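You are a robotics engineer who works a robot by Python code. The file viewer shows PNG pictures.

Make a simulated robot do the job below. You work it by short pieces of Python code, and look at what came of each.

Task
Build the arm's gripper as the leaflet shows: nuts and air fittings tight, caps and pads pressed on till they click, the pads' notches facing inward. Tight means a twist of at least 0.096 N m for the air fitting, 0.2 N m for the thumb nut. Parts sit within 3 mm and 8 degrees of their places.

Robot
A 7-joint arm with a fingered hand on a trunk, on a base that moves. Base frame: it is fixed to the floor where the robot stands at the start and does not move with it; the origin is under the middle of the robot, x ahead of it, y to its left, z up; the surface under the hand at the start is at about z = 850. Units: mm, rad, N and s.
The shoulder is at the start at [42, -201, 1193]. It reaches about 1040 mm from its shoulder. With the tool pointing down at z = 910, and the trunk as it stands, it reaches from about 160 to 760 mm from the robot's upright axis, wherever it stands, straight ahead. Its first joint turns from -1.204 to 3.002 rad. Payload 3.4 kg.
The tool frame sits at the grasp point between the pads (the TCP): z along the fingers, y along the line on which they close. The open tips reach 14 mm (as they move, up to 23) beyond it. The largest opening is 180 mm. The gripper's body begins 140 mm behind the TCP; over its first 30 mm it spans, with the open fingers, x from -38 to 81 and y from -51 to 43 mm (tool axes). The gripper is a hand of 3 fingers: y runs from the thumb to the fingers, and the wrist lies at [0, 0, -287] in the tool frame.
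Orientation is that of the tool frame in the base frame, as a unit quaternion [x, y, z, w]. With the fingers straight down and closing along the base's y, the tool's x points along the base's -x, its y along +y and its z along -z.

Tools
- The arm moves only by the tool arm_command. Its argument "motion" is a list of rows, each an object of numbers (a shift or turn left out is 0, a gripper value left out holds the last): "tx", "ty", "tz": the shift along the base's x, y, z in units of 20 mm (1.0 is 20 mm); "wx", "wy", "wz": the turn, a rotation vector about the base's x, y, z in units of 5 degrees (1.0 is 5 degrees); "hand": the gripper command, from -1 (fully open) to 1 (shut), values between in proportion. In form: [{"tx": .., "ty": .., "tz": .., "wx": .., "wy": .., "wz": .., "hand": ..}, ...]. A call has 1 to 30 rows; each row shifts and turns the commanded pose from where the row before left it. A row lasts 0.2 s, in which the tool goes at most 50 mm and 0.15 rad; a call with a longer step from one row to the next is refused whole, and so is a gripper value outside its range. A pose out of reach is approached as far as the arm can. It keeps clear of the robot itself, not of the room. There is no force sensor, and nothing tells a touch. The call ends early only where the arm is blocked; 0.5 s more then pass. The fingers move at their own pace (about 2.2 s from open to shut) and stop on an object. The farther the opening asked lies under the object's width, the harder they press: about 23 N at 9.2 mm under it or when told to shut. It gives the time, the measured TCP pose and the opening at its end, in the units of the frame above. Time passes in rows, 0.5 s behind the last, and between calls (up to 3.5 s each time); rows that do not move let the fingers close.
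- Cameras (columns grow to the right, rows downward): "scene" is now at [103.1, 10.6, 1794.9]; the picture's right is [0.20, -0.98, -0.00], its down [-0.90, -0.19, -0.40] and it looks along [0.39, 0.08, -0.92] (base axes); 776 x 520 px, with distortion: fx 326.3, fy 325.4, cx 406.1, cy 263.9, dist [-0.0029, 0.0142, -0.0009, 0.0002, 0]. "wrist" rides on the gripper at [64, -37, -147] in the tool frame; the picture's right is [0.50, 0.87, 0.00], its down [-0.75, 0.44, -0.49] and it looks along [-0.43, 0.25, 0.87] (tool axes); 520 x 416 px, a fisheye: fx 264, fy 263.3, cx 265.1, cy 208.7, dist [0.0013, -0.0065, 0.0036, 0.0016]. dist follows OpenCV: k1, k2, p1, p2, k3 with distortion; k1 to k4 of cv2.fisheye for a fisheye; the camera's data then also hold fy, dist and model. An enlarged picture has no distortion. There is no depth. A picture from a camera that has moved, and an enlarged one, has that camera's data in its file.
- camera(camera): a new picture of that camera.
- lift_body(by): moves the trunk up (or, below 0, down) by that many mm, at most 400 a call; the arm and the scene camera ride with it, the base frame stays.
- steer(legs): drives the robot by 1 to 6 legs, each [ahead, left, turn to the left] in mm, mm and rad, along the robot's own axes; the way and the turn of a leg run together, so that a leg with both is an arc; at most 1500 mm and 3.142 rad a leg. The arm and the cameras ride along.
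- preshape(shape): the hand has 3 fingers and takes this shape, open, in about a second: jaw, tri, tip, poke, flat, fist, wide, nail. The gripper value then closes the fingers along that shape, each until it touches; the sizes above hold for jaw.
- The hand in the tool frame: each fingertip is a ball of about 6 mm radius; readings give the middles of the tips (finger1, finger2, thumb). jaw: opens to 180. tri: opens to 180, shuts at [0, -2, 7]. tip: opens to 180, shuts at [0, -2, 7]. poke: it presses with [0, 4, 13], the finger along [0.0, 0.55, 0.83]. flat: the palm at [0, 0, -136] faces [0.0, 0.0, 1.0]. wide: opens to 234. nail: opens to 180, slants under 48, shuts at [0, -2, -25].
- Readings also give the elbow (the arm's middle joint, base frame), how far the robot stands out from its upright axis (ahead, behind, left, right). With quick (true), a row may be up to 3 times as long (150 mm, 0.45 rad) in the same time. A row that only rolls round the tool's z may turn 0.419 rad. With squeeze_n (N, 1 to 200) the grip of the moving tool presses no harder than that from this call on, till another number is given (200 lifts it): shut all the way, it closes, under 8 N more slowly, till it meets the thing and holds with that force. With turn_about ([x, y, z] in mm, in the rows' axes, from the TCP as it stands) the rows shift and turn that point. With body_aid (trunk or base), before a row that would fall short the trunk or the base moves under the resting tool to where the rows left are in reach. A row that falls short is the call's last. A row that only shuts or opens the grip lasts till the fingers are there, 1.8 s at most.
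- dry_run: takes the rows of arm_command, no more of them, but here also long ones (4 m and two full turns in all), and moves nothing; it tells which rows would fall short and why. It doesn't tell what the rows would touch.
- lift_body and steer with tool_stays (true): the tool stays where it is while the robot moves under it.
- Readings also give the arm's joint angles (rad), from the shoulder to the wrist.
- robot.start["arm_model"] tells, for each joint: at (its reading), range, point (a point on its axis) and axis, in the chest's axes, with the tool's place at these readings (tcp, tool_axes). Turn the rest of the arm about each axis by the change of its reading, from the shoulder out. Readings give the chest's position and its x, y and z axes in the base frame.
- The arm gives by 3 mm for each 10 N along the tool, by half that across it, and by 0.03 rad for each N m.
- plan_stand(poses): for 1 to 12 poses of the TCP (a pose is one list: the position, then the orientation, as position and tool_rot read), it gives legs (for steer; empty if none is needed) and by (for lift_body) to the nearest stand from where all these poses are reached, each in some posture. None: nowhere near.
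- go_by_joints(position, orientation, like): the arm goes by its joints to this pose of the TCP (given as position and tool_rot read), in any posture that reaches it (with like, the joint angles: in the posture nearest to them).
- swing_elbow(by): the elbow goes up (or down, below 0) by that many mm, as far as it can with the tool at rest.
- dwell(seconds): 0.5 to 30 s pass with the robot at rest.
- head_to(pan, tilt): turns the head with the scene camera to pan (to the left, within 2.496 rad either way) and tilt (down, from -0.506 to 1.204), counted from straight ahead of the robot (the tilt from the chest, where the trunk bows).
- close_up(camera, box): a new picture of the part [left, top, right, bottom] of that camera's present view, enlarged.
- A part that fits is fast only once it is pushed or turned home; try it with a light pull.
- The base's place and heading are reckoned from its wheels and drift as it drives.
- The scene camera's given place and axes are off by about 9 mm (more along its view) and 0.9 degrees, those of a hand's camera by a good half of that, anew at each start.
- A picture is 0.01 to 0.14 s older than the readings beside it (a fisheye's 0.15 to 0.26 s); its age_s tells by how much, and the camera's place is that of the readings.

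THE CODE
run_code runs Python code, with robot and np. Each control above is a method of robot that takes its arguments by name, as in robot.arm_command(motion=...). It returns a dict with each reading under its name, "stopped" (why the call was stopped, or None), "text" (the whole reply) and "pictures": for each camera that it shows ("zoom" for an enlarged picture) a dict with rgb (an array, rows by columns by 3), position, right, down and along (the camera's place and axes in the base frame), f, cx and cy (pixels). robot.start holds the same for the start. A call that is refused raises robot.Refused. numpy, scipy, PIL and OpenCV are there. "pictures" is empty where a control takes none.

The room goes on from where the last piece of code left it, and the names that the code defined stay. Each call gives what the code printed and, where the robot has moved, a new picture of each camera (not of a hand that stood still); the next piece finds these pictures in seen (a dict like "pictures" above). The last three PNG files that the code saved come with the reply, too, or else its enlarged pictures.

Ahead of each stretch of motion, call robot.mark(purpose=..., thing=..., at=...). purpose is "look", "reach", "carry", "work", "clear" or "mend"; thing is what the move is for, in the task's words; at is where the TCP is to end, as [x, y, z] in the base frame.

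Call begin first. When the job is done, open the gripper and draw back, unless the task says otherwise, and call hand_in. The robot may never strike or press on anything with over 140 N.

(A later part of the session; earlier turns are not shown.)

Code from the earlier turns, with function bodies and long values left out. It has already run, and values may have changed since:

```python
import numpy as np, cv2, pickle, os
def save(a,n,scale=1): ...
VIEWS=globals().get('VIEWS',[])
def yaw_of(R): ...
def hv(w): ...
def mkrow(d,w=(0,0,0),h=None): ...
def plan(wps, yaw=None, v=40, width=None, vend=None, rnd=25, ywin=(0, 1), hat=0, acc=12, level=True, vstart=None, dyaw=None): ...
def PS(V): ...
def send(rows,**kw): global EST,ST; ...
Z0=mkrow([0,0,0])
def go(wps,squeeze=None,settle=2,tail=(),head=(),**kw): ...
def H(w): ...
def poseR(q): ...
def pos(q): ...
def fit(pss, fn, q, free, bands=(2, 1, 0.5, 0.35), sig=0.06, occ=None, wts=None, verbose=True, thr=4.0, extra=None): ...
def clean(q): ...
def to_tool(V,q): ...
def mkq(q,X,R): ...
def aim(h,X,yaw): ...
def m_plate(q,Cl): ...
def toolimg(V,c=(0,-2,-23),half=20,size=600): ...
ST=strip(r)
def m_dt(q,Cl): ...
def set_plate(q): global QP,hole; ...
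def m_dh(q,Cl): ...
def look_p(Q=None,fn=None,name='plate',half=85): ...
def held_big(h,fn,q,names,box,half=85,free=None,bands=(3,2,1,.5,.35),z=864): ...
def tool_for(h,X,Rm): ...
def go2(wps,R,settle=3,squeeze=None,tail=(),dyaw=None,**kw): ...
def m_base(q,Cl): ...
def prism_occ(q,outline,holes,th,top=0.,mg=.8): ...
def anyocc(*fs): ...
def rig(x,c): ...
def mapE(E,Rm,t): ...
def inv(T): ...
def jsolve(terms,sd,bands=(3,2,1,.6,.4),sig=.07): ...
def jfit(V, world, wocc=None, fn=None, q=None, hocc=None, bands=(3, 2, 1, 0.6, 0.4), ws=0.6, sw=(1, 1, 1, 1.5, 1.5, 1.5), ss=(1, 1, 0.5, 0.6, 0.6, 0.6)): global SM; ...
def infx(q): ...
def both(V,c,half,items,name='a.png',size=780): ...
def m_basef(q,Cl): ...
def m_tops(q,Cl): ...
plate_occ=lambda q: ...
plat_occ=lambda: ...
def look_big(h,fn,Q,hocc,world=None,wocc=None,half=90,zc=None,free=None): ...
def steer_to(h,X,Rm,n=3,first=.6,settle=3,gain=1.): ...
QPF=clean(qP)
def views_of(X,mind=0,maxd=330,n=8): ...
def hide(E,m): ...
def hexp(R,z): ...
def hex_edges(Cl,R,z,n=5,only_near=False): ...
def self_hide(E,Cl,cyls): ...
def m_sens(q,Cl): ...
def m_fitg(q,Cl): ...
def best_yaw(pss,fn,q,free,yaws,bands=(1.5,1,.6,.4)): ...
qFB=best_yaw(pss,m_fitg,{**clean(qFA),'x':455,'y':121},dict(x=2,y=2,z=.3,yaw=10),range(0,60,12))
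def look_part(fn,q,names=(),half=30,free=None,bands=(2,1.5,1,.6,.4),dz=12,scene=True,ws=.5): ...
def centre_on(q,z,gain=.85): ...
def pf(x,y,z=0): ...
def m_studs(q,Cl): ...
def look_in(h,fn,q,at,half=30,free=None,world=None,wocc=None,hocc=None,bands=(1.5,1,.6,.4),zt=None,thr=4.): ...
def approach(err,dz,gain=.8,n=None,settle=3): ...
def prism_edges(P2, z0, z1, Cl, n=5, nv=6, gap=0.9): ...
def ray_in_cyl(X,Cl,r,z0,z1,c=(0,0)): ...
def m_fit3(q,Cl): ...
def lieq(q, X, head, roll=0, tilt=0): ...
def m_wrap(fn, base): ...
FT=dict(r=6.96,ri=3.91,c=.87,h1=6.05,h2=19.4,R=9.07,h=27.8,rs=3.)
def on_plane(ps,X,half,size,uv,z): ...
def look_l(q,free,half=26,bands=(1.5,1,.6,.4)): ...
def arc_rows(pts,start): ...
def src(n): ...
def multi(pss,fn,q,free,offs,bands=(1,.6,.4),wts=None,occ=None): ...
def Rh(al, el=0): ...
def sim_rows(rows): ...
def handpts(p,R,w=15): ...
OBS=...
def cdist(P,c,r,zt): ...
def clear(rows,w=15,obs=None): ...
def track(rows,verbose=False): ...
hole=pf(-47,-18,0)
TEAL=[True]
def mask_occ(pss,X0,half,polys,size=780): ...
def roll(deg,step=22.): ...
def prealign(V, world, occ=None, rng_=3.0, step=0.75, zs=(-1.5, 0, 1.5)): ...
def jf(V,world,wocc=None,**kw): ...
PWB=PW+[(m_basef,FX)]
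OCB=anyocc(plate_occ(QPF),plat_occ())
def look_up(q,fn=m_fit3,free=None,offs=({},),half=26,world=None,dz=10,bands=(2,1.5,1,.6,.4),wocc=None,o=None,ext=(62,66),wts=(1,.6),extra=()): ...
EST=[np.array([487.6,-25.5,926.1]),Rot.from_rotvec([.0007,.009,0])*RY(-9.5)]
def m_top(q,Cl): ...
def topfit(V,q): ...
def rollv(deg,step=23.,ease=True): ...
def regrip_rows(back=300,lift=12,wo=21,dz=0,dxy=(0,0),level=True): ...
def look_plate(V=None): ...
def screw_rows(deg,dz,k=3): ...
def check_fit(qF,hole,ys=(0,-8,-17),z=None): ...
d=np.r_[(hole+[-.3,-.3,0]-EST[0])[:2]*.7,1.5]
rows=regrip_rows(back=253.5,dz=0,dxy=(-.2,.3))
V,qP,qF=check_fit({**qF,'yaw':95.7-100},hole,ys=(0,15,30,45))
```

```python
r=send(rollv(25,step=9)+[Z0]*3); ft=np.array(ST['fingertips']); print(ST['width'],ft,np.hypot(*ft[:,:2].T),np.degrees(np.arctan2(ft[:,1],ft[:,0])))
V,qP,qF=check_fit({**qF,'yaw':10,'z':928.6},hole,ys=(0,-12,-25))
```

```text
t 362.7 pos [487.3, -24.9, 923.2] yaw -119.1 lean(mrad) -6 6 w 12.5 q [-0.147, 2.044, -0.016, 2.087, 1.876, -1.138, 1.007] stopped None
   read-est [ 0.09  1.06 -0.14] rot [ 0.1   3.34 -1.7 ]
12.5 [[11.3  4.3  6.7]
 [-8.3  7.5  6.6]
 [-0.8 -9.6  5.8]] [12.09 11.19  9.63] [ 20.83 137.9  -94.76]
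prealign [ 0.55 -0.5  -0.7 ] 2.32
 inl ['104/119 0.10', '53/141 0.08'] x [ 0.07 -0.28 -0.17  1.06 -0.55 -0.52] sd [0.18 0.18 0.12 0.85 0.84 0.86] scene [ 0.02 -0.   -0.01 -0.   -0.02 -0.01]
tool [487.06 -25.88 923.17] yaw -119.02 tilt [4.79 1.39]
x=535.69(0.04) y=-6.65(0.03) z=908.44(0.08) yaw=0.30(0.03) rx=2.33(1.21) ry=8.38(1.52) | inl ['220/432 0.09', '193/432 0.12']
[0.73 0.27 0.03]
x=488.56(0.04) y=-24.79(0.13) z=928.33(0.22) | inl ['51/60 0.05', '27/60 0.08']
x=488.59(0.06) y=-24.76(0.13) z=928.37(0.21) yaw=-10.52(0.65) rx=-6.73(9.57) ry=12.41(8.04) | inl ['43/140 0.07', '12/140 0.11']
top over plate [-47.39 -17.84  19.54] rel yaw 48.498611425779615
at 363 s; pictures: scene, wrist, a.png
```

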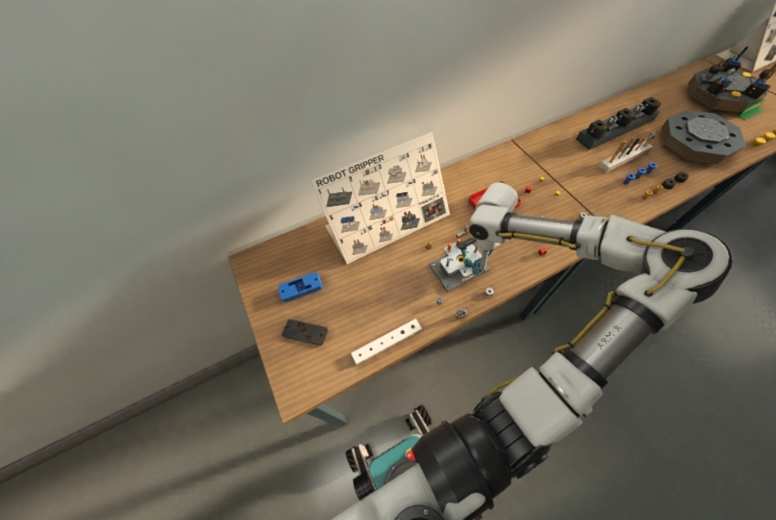

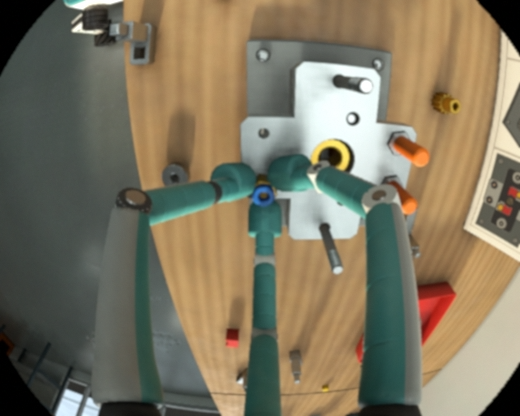

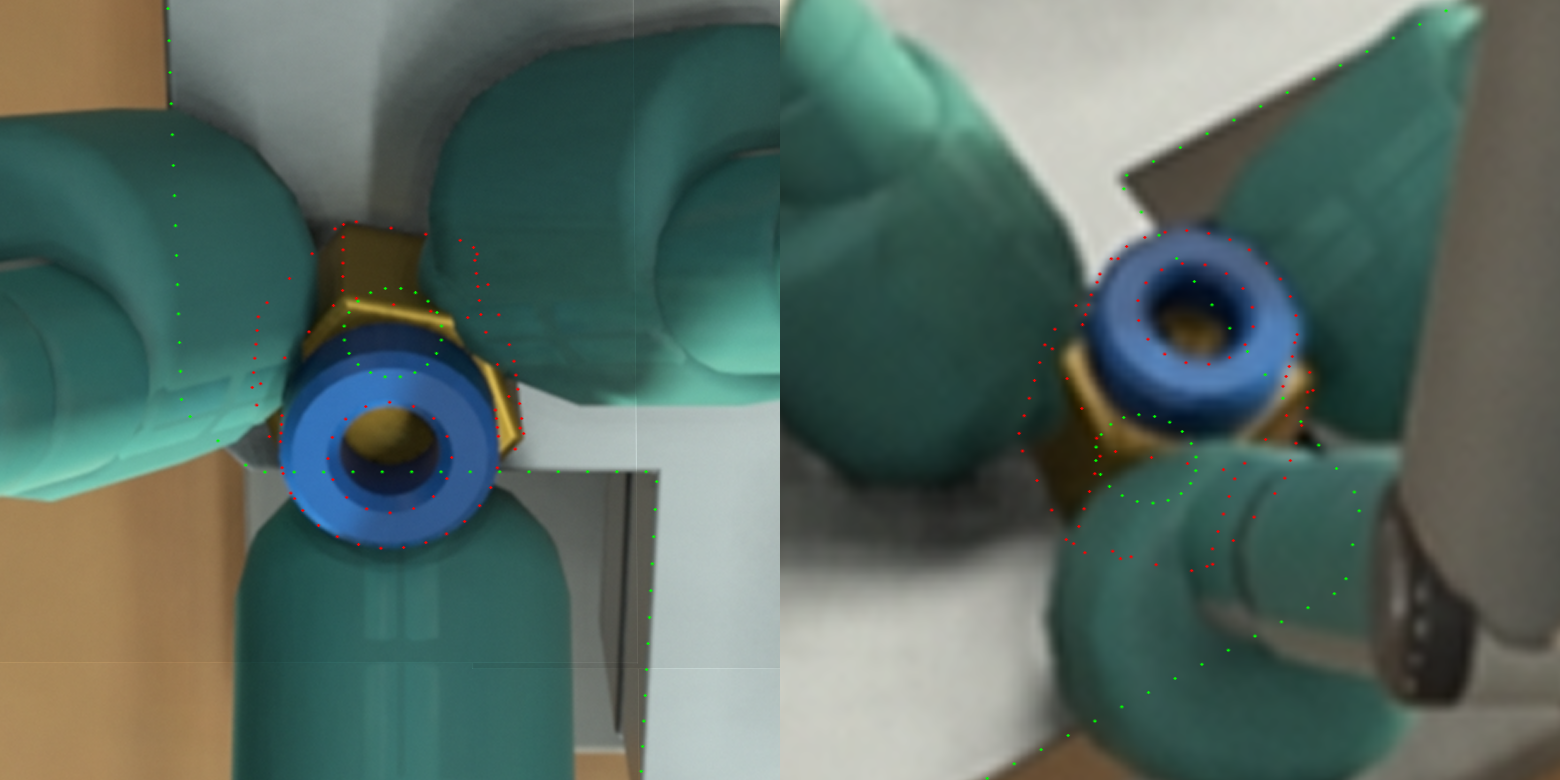

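```python
vs=[Vi for Vi in VIEWS if Vi['st']['t']>318 and Vi['wz']]; seen_t={}
for Vi in vs: seen_t[Vi['st']['t']]=Vi
ims=[]
for t,Vi in seen_t.items():
    im=toolimg(Vi,(0,0,0),42,390).copy(); cv2.putText(im,str(t),(4,14),0,.5,(255,255,0),1); ims.append(im)
print(list(seen_t))
while len(ims)%4: ims.append(np.zeros_like(ims[0]))
save(np.vstack([np.hstack(ims[i:i+4]) for i in range(0,len(ims),4)]),'a.png')
```

```text
[318.4, 321.8, 324.6, 334.7, 335.9, 346.9, 348.0, 353.4, 361.0, 362.7]
at 363 s; pictures: a.png
```

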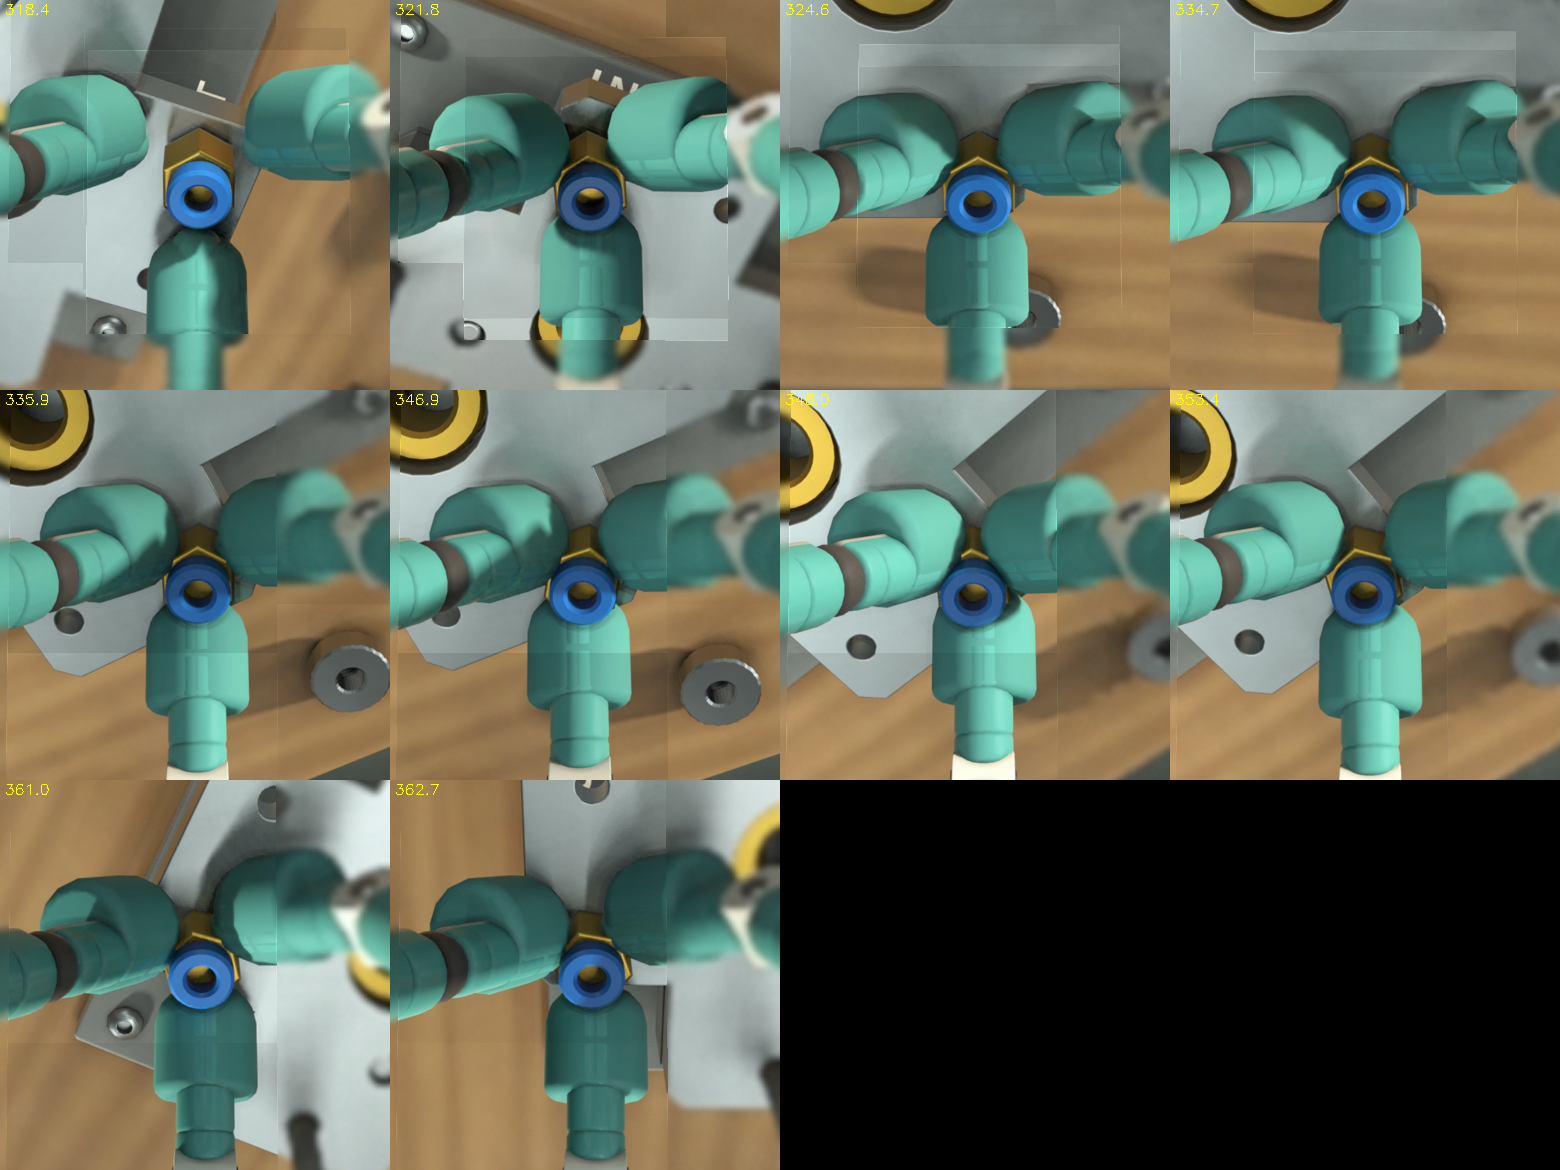

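```python
r=send(rollv(100,step=15)+[Z0]*3); ft=np.array(ST['fingertips']); print(ST['width'],ft,np.hypot(*ft[:,:2].T),np.degrees(np.arctan2(ft[:,1],ft[:,0])),ST["joints allow a turn about the tool's z of"])
V,qP,qF=check_fit({**qF,'yaw':-110,'z':928.4},hole,ys=(0,12,24,36,48))
```

```text
t 365.2 pos [490.7, -20.6, 923.3] yaw 140.8 lean(mrad) 11 7 w 3.0 q [-0.216, 2.297, -0.127, 2.072, 2.08, -0.873, 2.635] stopped None
   read-est [3.64 5.28 0.13] rot [ 6.23 -5.93 -2.37]
3.0 [[ 3.8 -5.8  5.1]
 [-7.9 -5.8  6.3]
 [-0.3 -8.1  5.7]] [6.93 9.8  8.11] [ -56.77 -143.71  -92.12] [0.524, -5.76]
prealign [ 1.25 -0.5   0.  ] 2.0
 inl ['100/141 0.07', '47/142 0.08'] x [-0.47  0.04 -0.5  -0.24 -0.97 -0.06] sd [0.15 0.16 0.09 0.73 0.76 0.62] scene [ 0.04 -0.03  0.01 -0.02 -0.01  0.02]
tool [490.71 -22.14 923.8 ] yaw 140.77 tilt [ 6.99 -9.55]
x=534.86(0.03) y=-7.12(0.03) z=909.12(0.06) yaw=0.70(0.03) rx=-1.83(1.53) ry=4.55(2.53) | inl ['174/432 0.08', '137/432 0.11']
[-0.09 -0.2   0.72]
x=488.52(0.09) y=-25.85(0.04) z=929.85(0.15) | inl ['50/60 0.05', '16/60 0.10']
x=488.51(0.10) y=-25.85(0.06) z=929.84(0.17) yaw=-84.67(3.08) rx=1.10(14.68) ry=0.65(14.34) | inl ['28/140 0.04', '12/140 0.08']
top over plate [-46.66 -18.2   20.48] rel yaw 14.5595915288539
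at 365 s; pictures: scene, wrist, a.png
```

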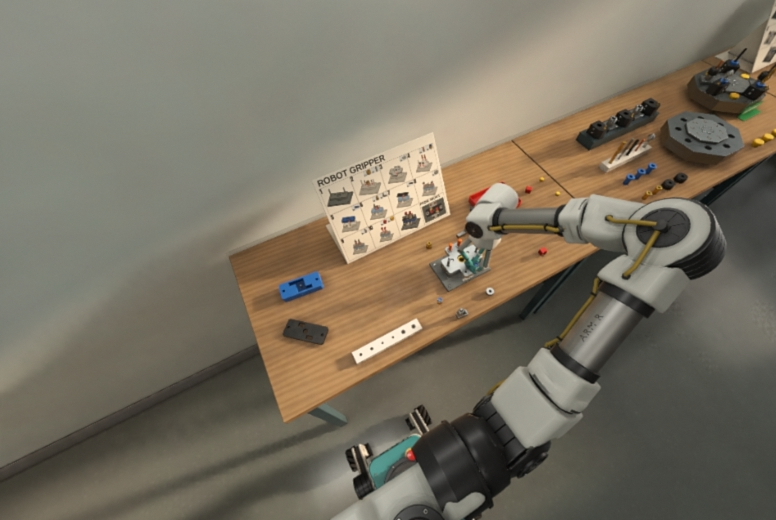

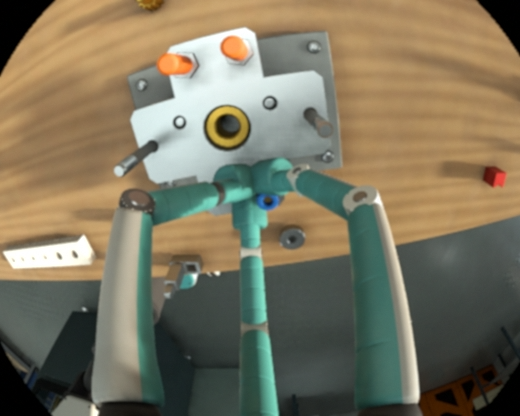

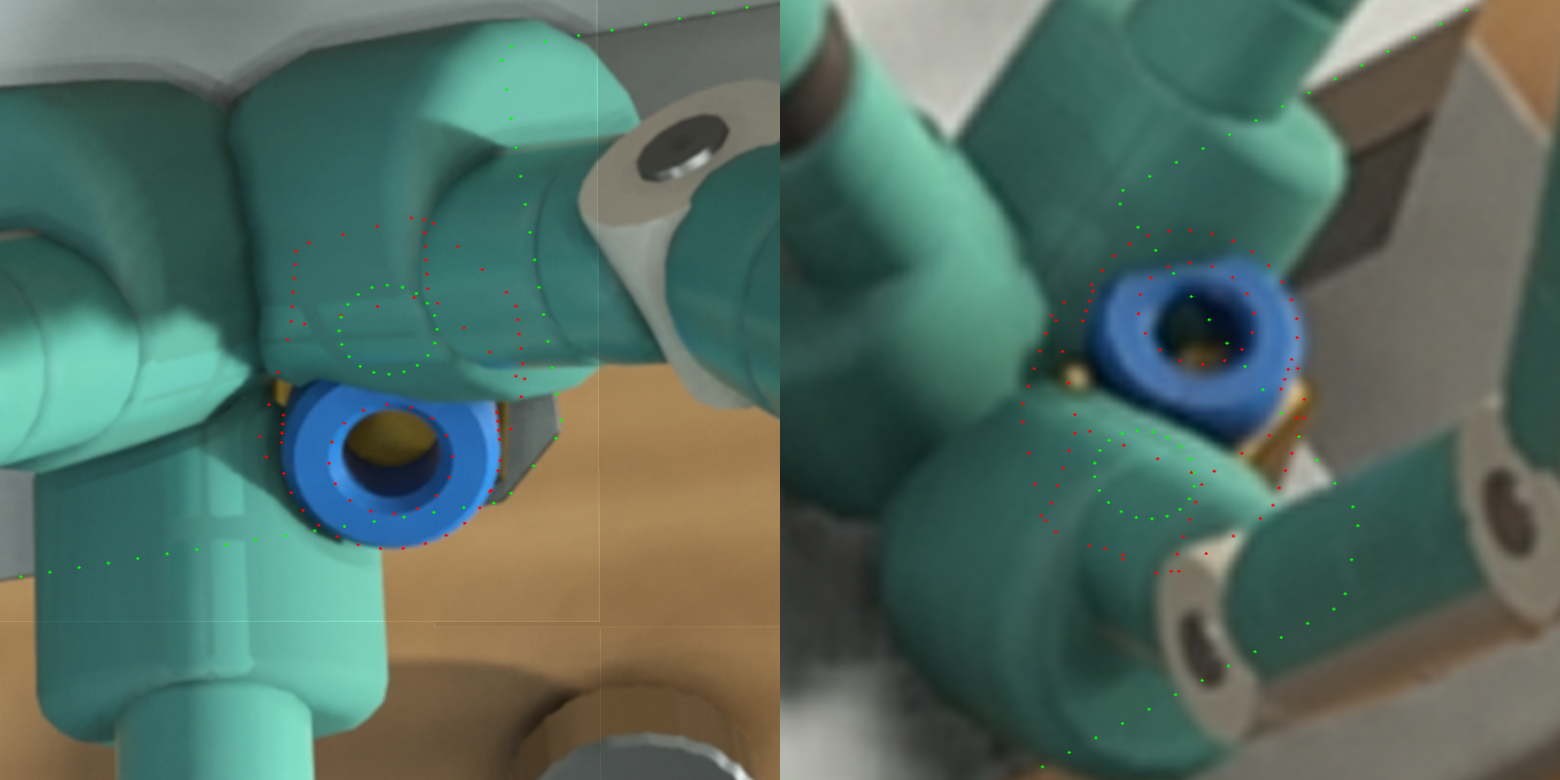

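```python
r=send([H(26),Z0,Z0,Z0]); ft=np.array(ST['fingertips']); print(ST['width'],ft,np.hypot(*ft[:,:2].T),np.degrees(np.arctan2(ft[:,1],ft[:,0])))
V,qP,qF=check_fit({**qF,'yaw':-110,'z':928.4},hole,ys=(0,12,24,36,48))
```

```text
t 366.8 pos [487.0, -22.8, 923.7] yaw 140.7 lean(mrad) 5 2 w 26.9 q [-0.215, 2.3, -0.129, 2.075, 2.079, -0.878, 2.639] stopped None
   read-est [-3.71 -0.66 -0.1 ] rot [-4.57  4.44 -0.62]
26.9 [[ 16.3  10.2   6.9]
 [-17.6  10.1   8. ]
 [  0.1 -19.2   6.7]] [19.23 20.29 19.2 ] [ 32.04 150.15 -89.7 ]
prealign [0.55 0.2  0.  ] 2.07
 inl ['88/129 0.08', '51/141 0.09'] x [-0.26  0.11 -0.42 -0.49 -0.84 -0.88] sd [0.16 0.17 0.09 0.77 0.93 0.72] scene [-0.07  0.27 -0.02  0.01  0.02 -0.01]
tool [488.05 -26.02 923.38] yaw 140.82 tilt [ 1.62 -2.94]
x=534.84(0.03) y=-7.10(0.03) z=908.83(0.07) yaw=0.75(0.03) rx=-6.94(1.50) ry=10.49(1.78) | inl ['215/432 0.09', '141/432 0.11']
[-0.11 -0.18  0.42]
x=487.99(0.05) y=-25.76(0.04) z=928.69(0.09) | inl ['55/60 0.05', '33/60 0.09']
x=487.99(0.08) y=-25.76(0.05) z=928.62(0.13) yaw=-70.59(0.87) rx=3.33(5.53) ry=19.50(6.19) | inl ['62/140 0.07', '35/140 0.10']
top over plate [-47.3  -18.17  19.24] rel yaw 28.592771766202418
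at 367 s; pictures: scene, wrist, a.png
```

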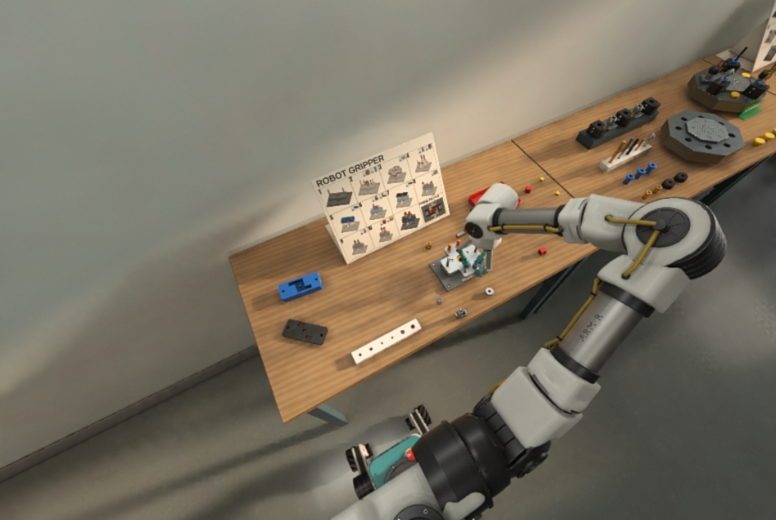

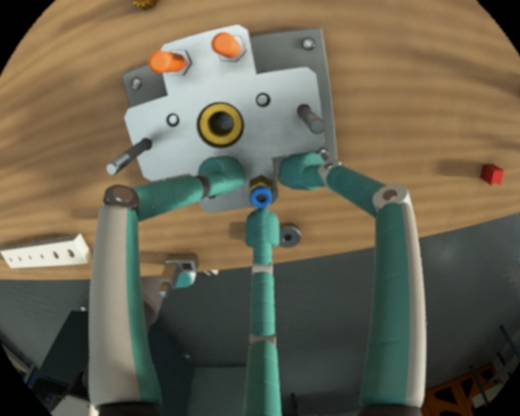

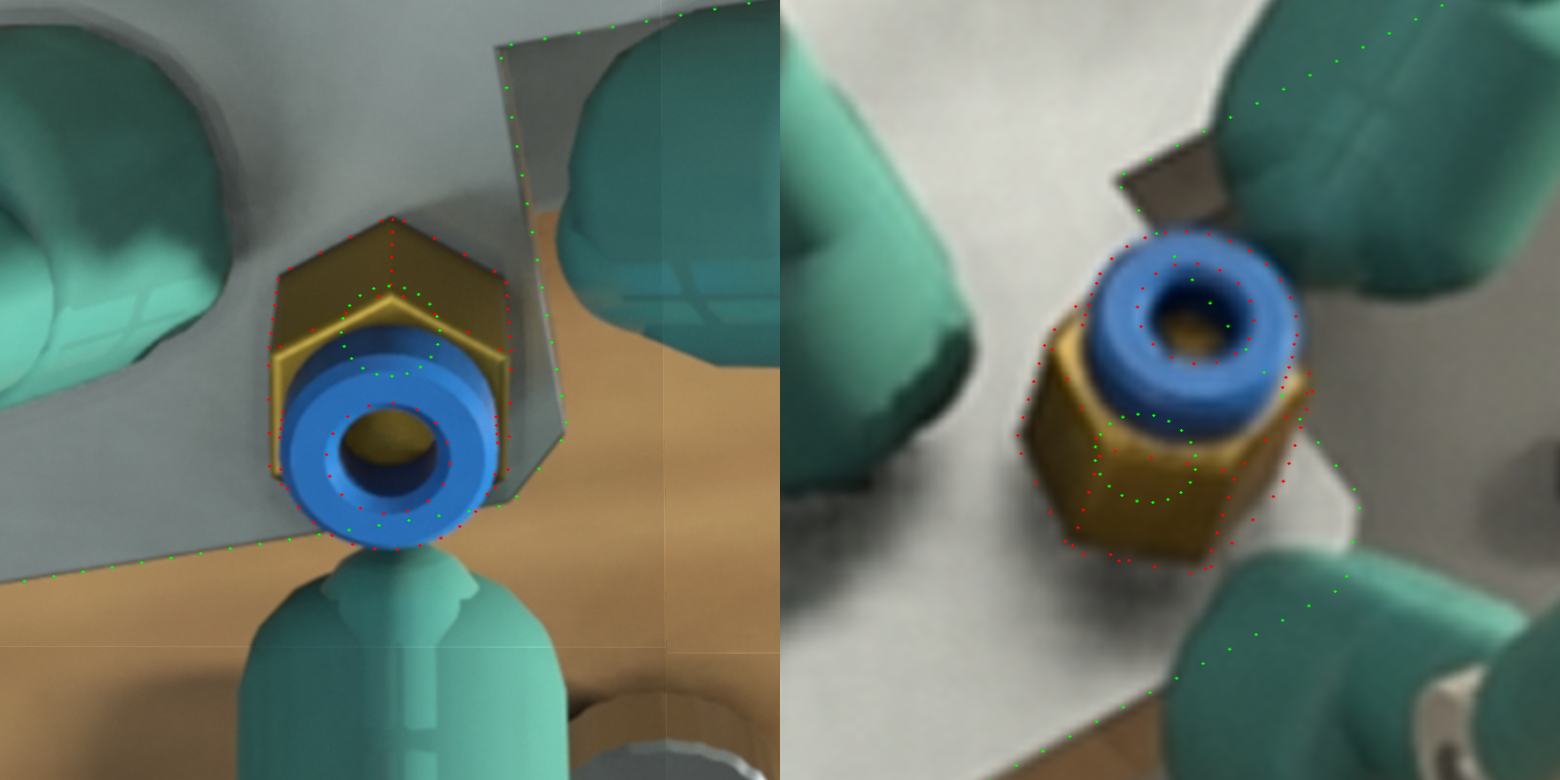

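```python
qFA=clean(qF); B=pos(qFB); g=np.r_[B[:2],876.0]
OBS['fitA']=(hole[:2],8,929)
kw=dict(dyaw=168,v=34,acc=9,vend=4,width=30,hat=.3,ywin=(.1,.9),rnd=30)
wps=[EST[0]+[0,0,62],[470,60,990],g+[0,0,70],g]
rows=plan(wps,**kw); print(len(rows),clear(rows,30),robot.dry_run(motion=rows[:30])['text'][:80])
robot.mark(purpose='reach',thing='second air fitting',at=list(map(float,g)))
r=go(wps,settle=3,**kw)
qB={**FT,'h':27.7,'x':B[0],'y':B[1],'z':878.2,'yaw':39,'rx':0,'ry':0}
V,qB=look_up(qB,free=dict(x=1.5,y=1.5,z=.4,yaw=5,rx=5,ry=5),world=PWB,wocc=OCB,ext=(62,88))
```

```text
26 {'studL': 24, 'studR': 20, 'sensL': 47, 'sensR': 56, 'fingA': 13, 'fingAb': 24, 'nut': 58, 'fitB': 4, 'bench': 10, 'fitA': 4} every row is in reach
fingertips at the last pose, as now bent (base frame): [[4
t 373.3 pos [454.5, 124.1, 876.7] yaw -51.2 lean(mrad) -1 -2 w 30.1 q [-0.463, 2.07, 0.267, 2.407, 1.634, -1.051, 0.347] stopped None
   read-est [-1.17  2.12  0.7 ] rot [-1.8   0.86 -0.  ]
prealign [ 0.2 -1.2 -0.7] 2.1
 inl ['217/286 0.09', '76/174 0.09'] x [ 0.94 -0.32 -0.87  0.53 -1.17 -1.47] sd [0.17 0.18 0.2  0.85 0.74 0.81] scene [-0.48  0.5  -0.14  0.01  0.02 -0.02]
tool [456.05 121.98 875.53] yaw -51.32 tilt [-1.88 -2.14] vs est [ 0.38  0.   -0.47]
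x=456.47(0.18) y=122.16(0.09) z=878.11(0.34) yaw=36.24(0.85) rx=-1.04(4.47) ry=0.21(4.83) | inl ['58/140 0.07', '13/140 0.13']
in tool [-0.13  0.43 -2.58]
at 373 s; pictures: scene, wrist, a.png
```

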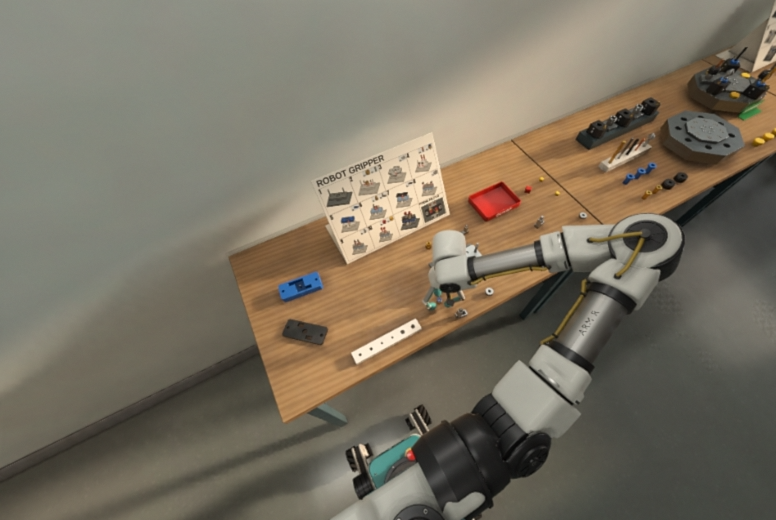

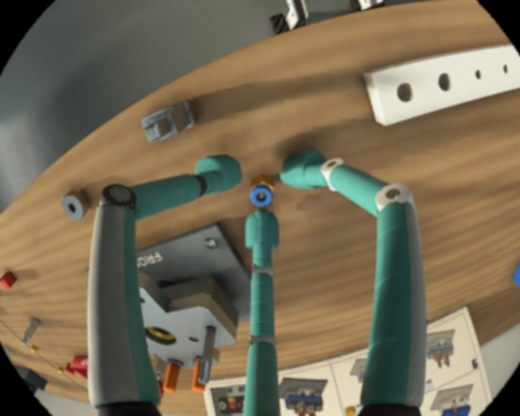

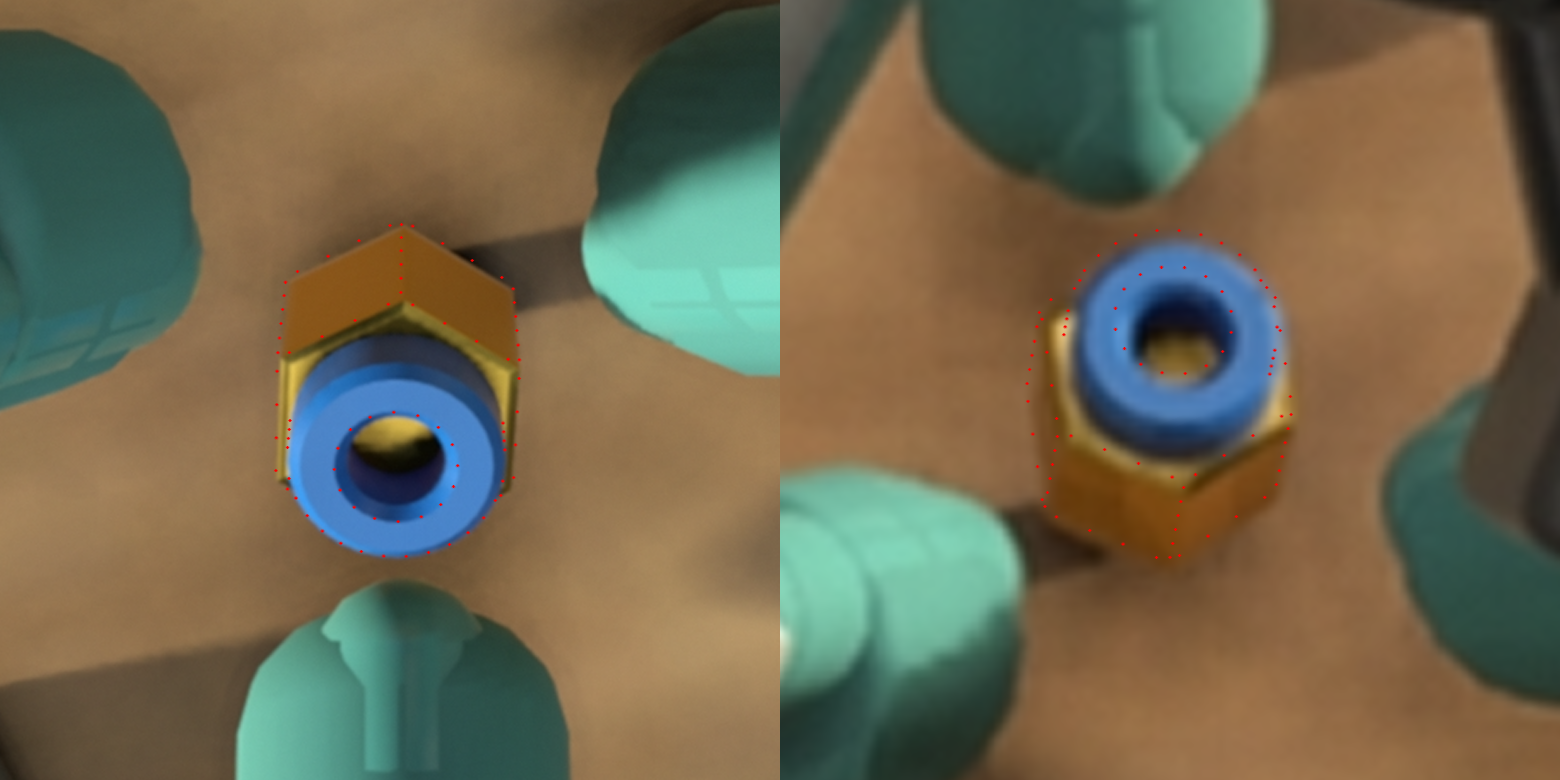

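```python
r=send([mkrow([.25,.1,0],[0,0,-np.radians(2.3)],h=hv(22)),Z0,H(0),Z0,Z0,Z0],squeeze_n=7); ft=np.array(ST['fingertips']); print(ST['width'],ft,np.hypot(*ft[:,:2].T))
hB=to_tool(V,qB)
rad=np.hypot(*ft[:,:2].T)
if rad.max()<14.5 and rad.min()>9.5:
    robot.mark(purpose='carry',thing='second air fitting',at=list(map(float,pf(-47,18,26))))
    r=send([mkrow([0,0,2]),mkrow([0,0,4]),Z0,Z0],squeeze_n=10); ft=np.array(ST['fingertips']); print(ST['width'],ft,np.hypot(*ft[:,:2].T))
c=EST[0]+EST[1].apply(hB[0])
V,qB=look_up({**qB,'x':c[0],'y':c[1],'z':c[2]},free=dict(x=1.,y=1.,z=1,yaw=5,rx=30,ry=30),world=PWB,wocc=OCB,ext=(62,88))
```

```text
t 375.1 pos [455.0, 124.2, 875.2] yaw -53.2 lean(mrad) -1 -2 w 12.5 q [-0.468, 2.073, 0.269, 2.403, 1.635, -1.047, 0.38] stopped None
   read-est [-1.3   2.12 -0.33] rot [0.17 2.98 6.84]
12.5 [[ 11.4   7.    6.9]
 [-10.6   6.4   7. ]
 [  0.  -10.6   6.7]] [13.38 12.38 10.6 ]
t 376.0 pos [456.3, 124.0, 881.2] yaw -53.2 lean(mrad) -1 -2 w 11.8 q [-0.454, 2.073, 0.272, 2.402, 1.651, -1.056, 0.374] stopped None
   read-est [-0.    1.92 -0.33] rot [0.17 2.98 6.84]
11.8 [[ 11.4   7.    6.9]
 [ -9.    5.8   7. ]
 [  0.  -10.6   6.7]] [13.38 10.71 10.6 ]
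prealign [-0.15  0.2  -2.1 ] 2.13
 inl ['211/273 0.09', '64/156 0.08'] x [ 1.2  -0.58 -0.88  0.63  0.04 -1.6 ] sd [0.19 0.18 0.22 0.78 0.84 0.89] scene [-0.05 -0.08 -0.   -0.    0.01  0.02]
tool [456.77 122.17 879.14] yaw -53.34 tilt [-2.34 -0.78] vs est [ 0.47  0.08 -2.39]
x=456.53(0.28) y=123.71(0.15) z=882.67(0.59) yaw=37.79(1.24) rx=-27.75(13.17) ry=-25.53(9.47) | inl ['35/140 0.05', '19/140 0.10']
in tool [ 1.38  0.73 -3.54]
at 376 s; pictures: scene, wrist, a.png
```

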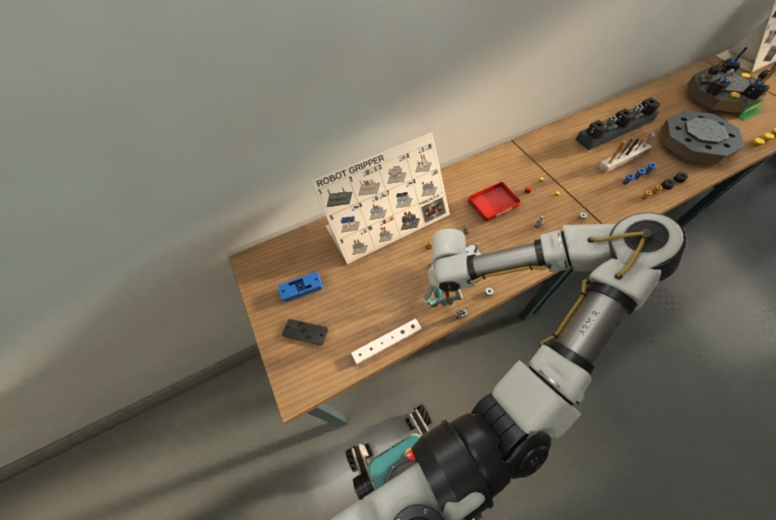

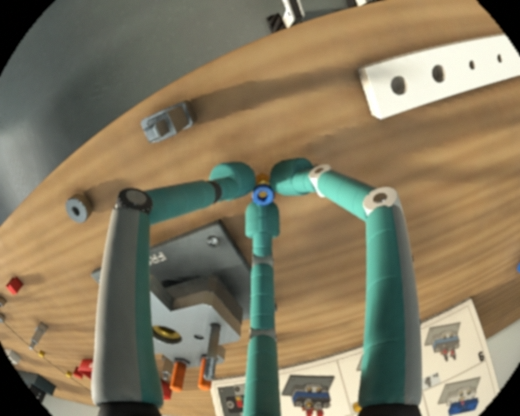

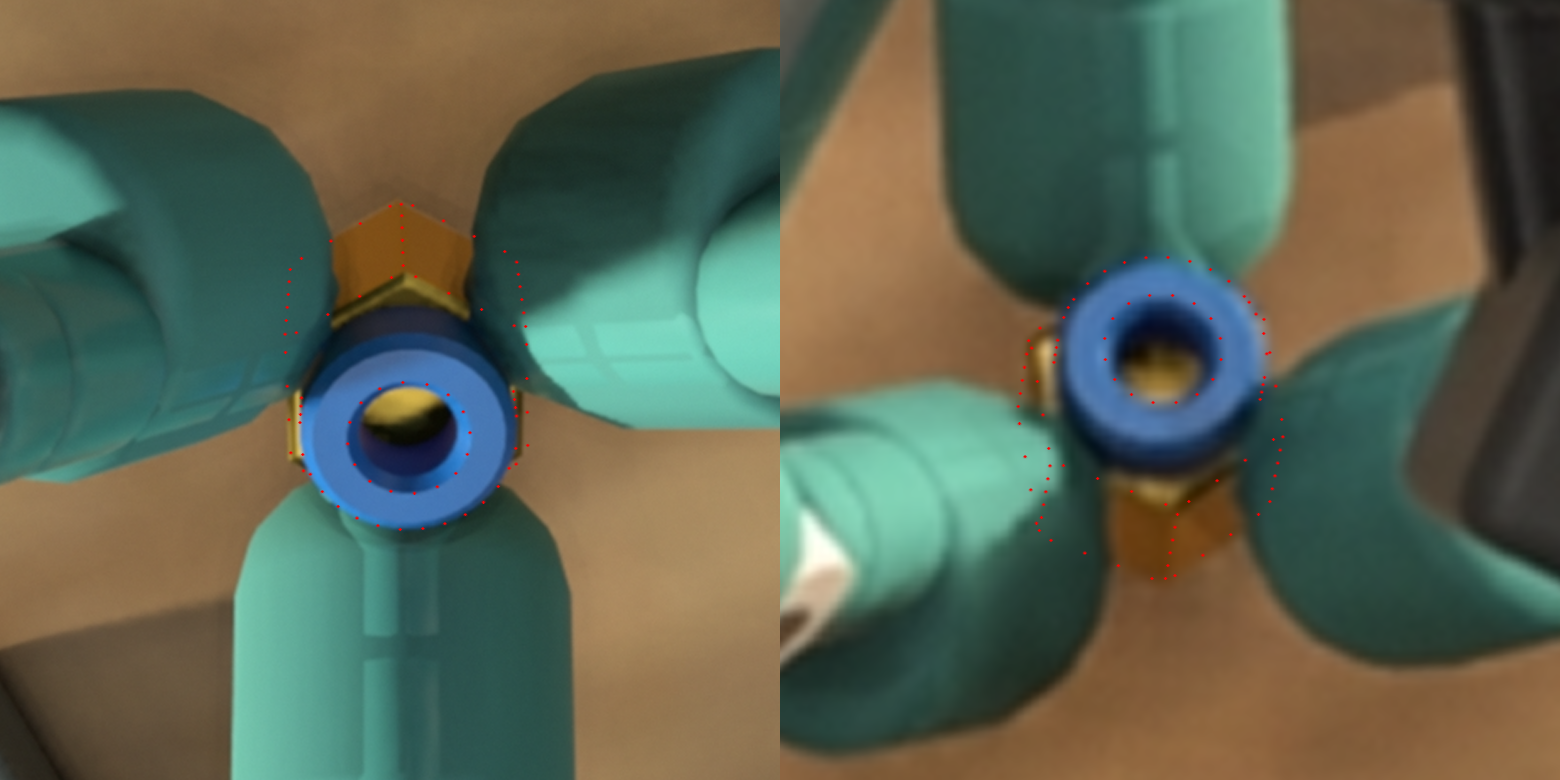

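```python
hB=to_tool(V,qB); holeB=pf(-47,18,0); g=aim(hB,holeB+[0,0,27.7+7],90)
kw=dict(yaw=90,v=28,acc=7,vend=3,ywin=(.03,.9),rnd=30)
wps=[EST[0]+[0,0,85],g+[0,0,30],g]
rows=plan(wps,**kw); print(len(rows),clear(rows,12),robot.dry_run(motion=rows[:30])['text'][:30])
r=go(wps,settle=3,**kw); ft=np.array(ST['fingertips']); print(ST['width'],ft,np.hypot(*ft[:,:2].T),ST["joints allow a turn about the tool's z of"])
def held_now(h,q):
    return mkq(q,EST[0]+EST[1].apply(h[0]),EST[1].as_matrix()@h[1])
V,qB=look_up(held_now(hB,qB),free=dict(x=1.5,y=1.5,z=1,yaw=5,rx=30,ry=30),world=PWB,wocc=OCB,ext=(62,88),dz=18,offs=[dict(x=a,y=b) for a in (-1,1) for b in (-1,1)])
print('tip-hole',pos(qB)-poseR(qB)[:,2]*27.7-holeB)
qP=fit([PS(V),V['SS']],m_plate,clean(QPF),dict(x=1,y=1,z=2,yaw=1,rx=20,ry=20),wts=[1,.6],bands=(1,.6,.4))
```

```text
23 {'studL': 24, 'studR': 62, 'sensL': 41, 'sensR': 51, 'fingA': 21, 'fingAb': 35, 'nut': 83, 'fitB': -6, 'bench': 17, 'fitA': 10} every row is in reach
fingerti
t 381.3 pos [486.9, 14.6, 941.4] yaw 89.8 lean(mrad) -6 -3 w 11.9 q [-0.311, 1.815, 0.363, 2.157, 1.74, -1.429, -2.475] stopped None
   read-est [-1.75  2.24  1.83] rot [-2.83  5.66 -2.83]
11.9 [[  9.5   6.2   7.4]
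 [-10.1   5.8   6.9]
 [  0.  -10.6   6.7]] [11.34 11.65 10.6 ] [5.76, -0.524]
prealign [ 0.9 -0.5  0.7] 1.98
 inl ['251/387 0.09', '164/370 0.11'] x [ 0.06  0.22 -0.99 -0.23 -0.16 -1.39] sd [0.18 0.15 0.09 0.66 0.92 0.53] scene [ 0.5  -0.05  0.04  0.06 -0.   -0.1 ]
tool [488.4   13.25 941.46] yaw 89.86 tilt [-1.74  4.23] vs est [-0.25  0.89  1.89]
x=487.52(0.08) y=12.33(0.10) z=944.04(0.19) yaw=-180.82(1.51) rx=46.87(9.18) ry=-12.98(10.09) | inl ['43/140 0.08', '11/140 0.11']
in tool [ 0.92  0.88 -2.57]
tip-hole [-0.04  2.65  7.96]
x=534.70(0.03) y=-7.14(0.03) z=908.15(0.07) yaw=0.56(0.03) rx=2.08(1.80) ry=-1.44(2.08) | inl ['224/432 0.09', '96/432 0.10']
at 381 s; pictures: scene, wrist, a.png
```

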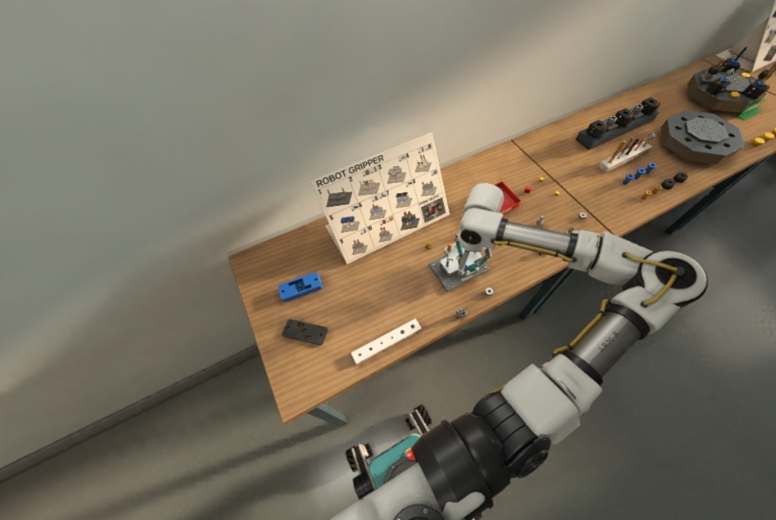

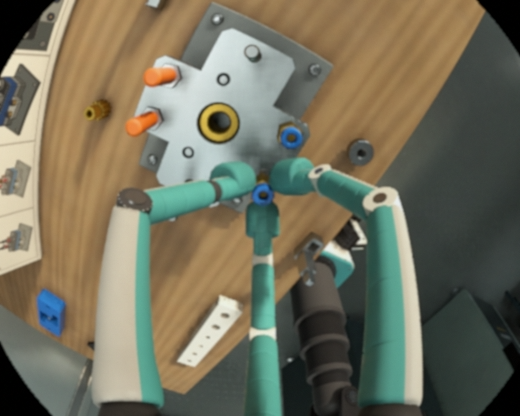

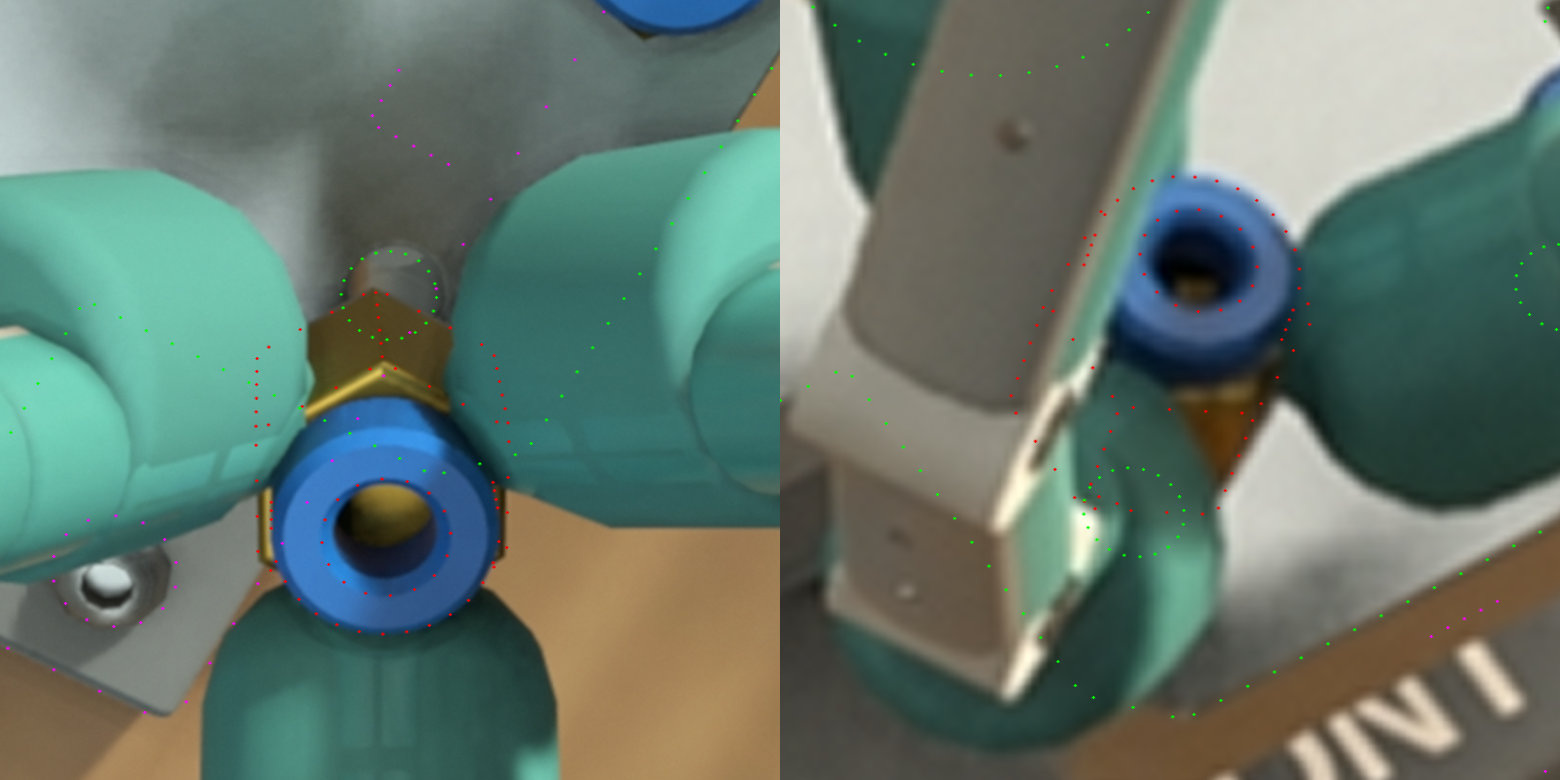

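```python
QPF.update(x=534.72,y=-7.12,z=908.3,yaw=.6); holeB=pf(-47,18,0); hole=pf(-47,-18,0); hB=to_tool(V,qB)
qB.update(rx=42,ry=-6); hB=to_tool(V,qB)
err=pos(qB)-poseR(qB)[:,2]*27.7-holeB; print(err)
r=approach(err,-(err[2]-1.8),gain=.9)
V,qB=look_up(held_now(hB,qB),free=dict(x=1.5,y=1.5,z=1,yaw=5,rx=15,ry=15),world=PWB,wocc=OCB,ext=(62,88),dz=18,offs=[dict(x=a,y=b) for a in (-.6,.6) for b in (-.6,.6)])
err=pos(qB)-poseR(qB)[:,2]*27.7-holeB; print('tip-hole',err)
```

```text
[0.15 3.11 8.06]
t 383.0 pos [486.9, 10.9, 936.5] yaw 89.8 lean(mrad) -3 -3 w 11.9 q [-0.312, 1.803, 0.354, 2.154, 1.726, -1.428, -2.48] stopped None
   read-est [-1.36  0.45  1.31] rot [-1.09 -1.4  -0.38]
prealign [0.55 0.55 0.  ] 2.21
 inl ['305/439 0.09', '180/374 0.10'] x [ 0.23  0.06 -0.1  -0.05  0.39 -1.73] sd [0.17 0.13 0.09 0.61 0.83 0.49] scene [-0.24 -0.01  0.04  0.01 -0.02 -0.03]
tool [488.56   9.74 936.2 ] yaw 89.78 tilt [-1.4   5.22] vs est [ 0.3  -0.71  1.01]
x=487.58(0.08) y=9.05(0.12) z=938.27(0.24) yaw=179.30(0.99) rx=35.62(8.19) ry=-19.44(9.09) | inl ['41/140 0.08', '13/140 0.12']
in tool [ 0.7   0.99 -2.05]
tip-hole [ 0.58 -0.35  2.29]
at 383 s; pictures: scene, wrist, a.png
```

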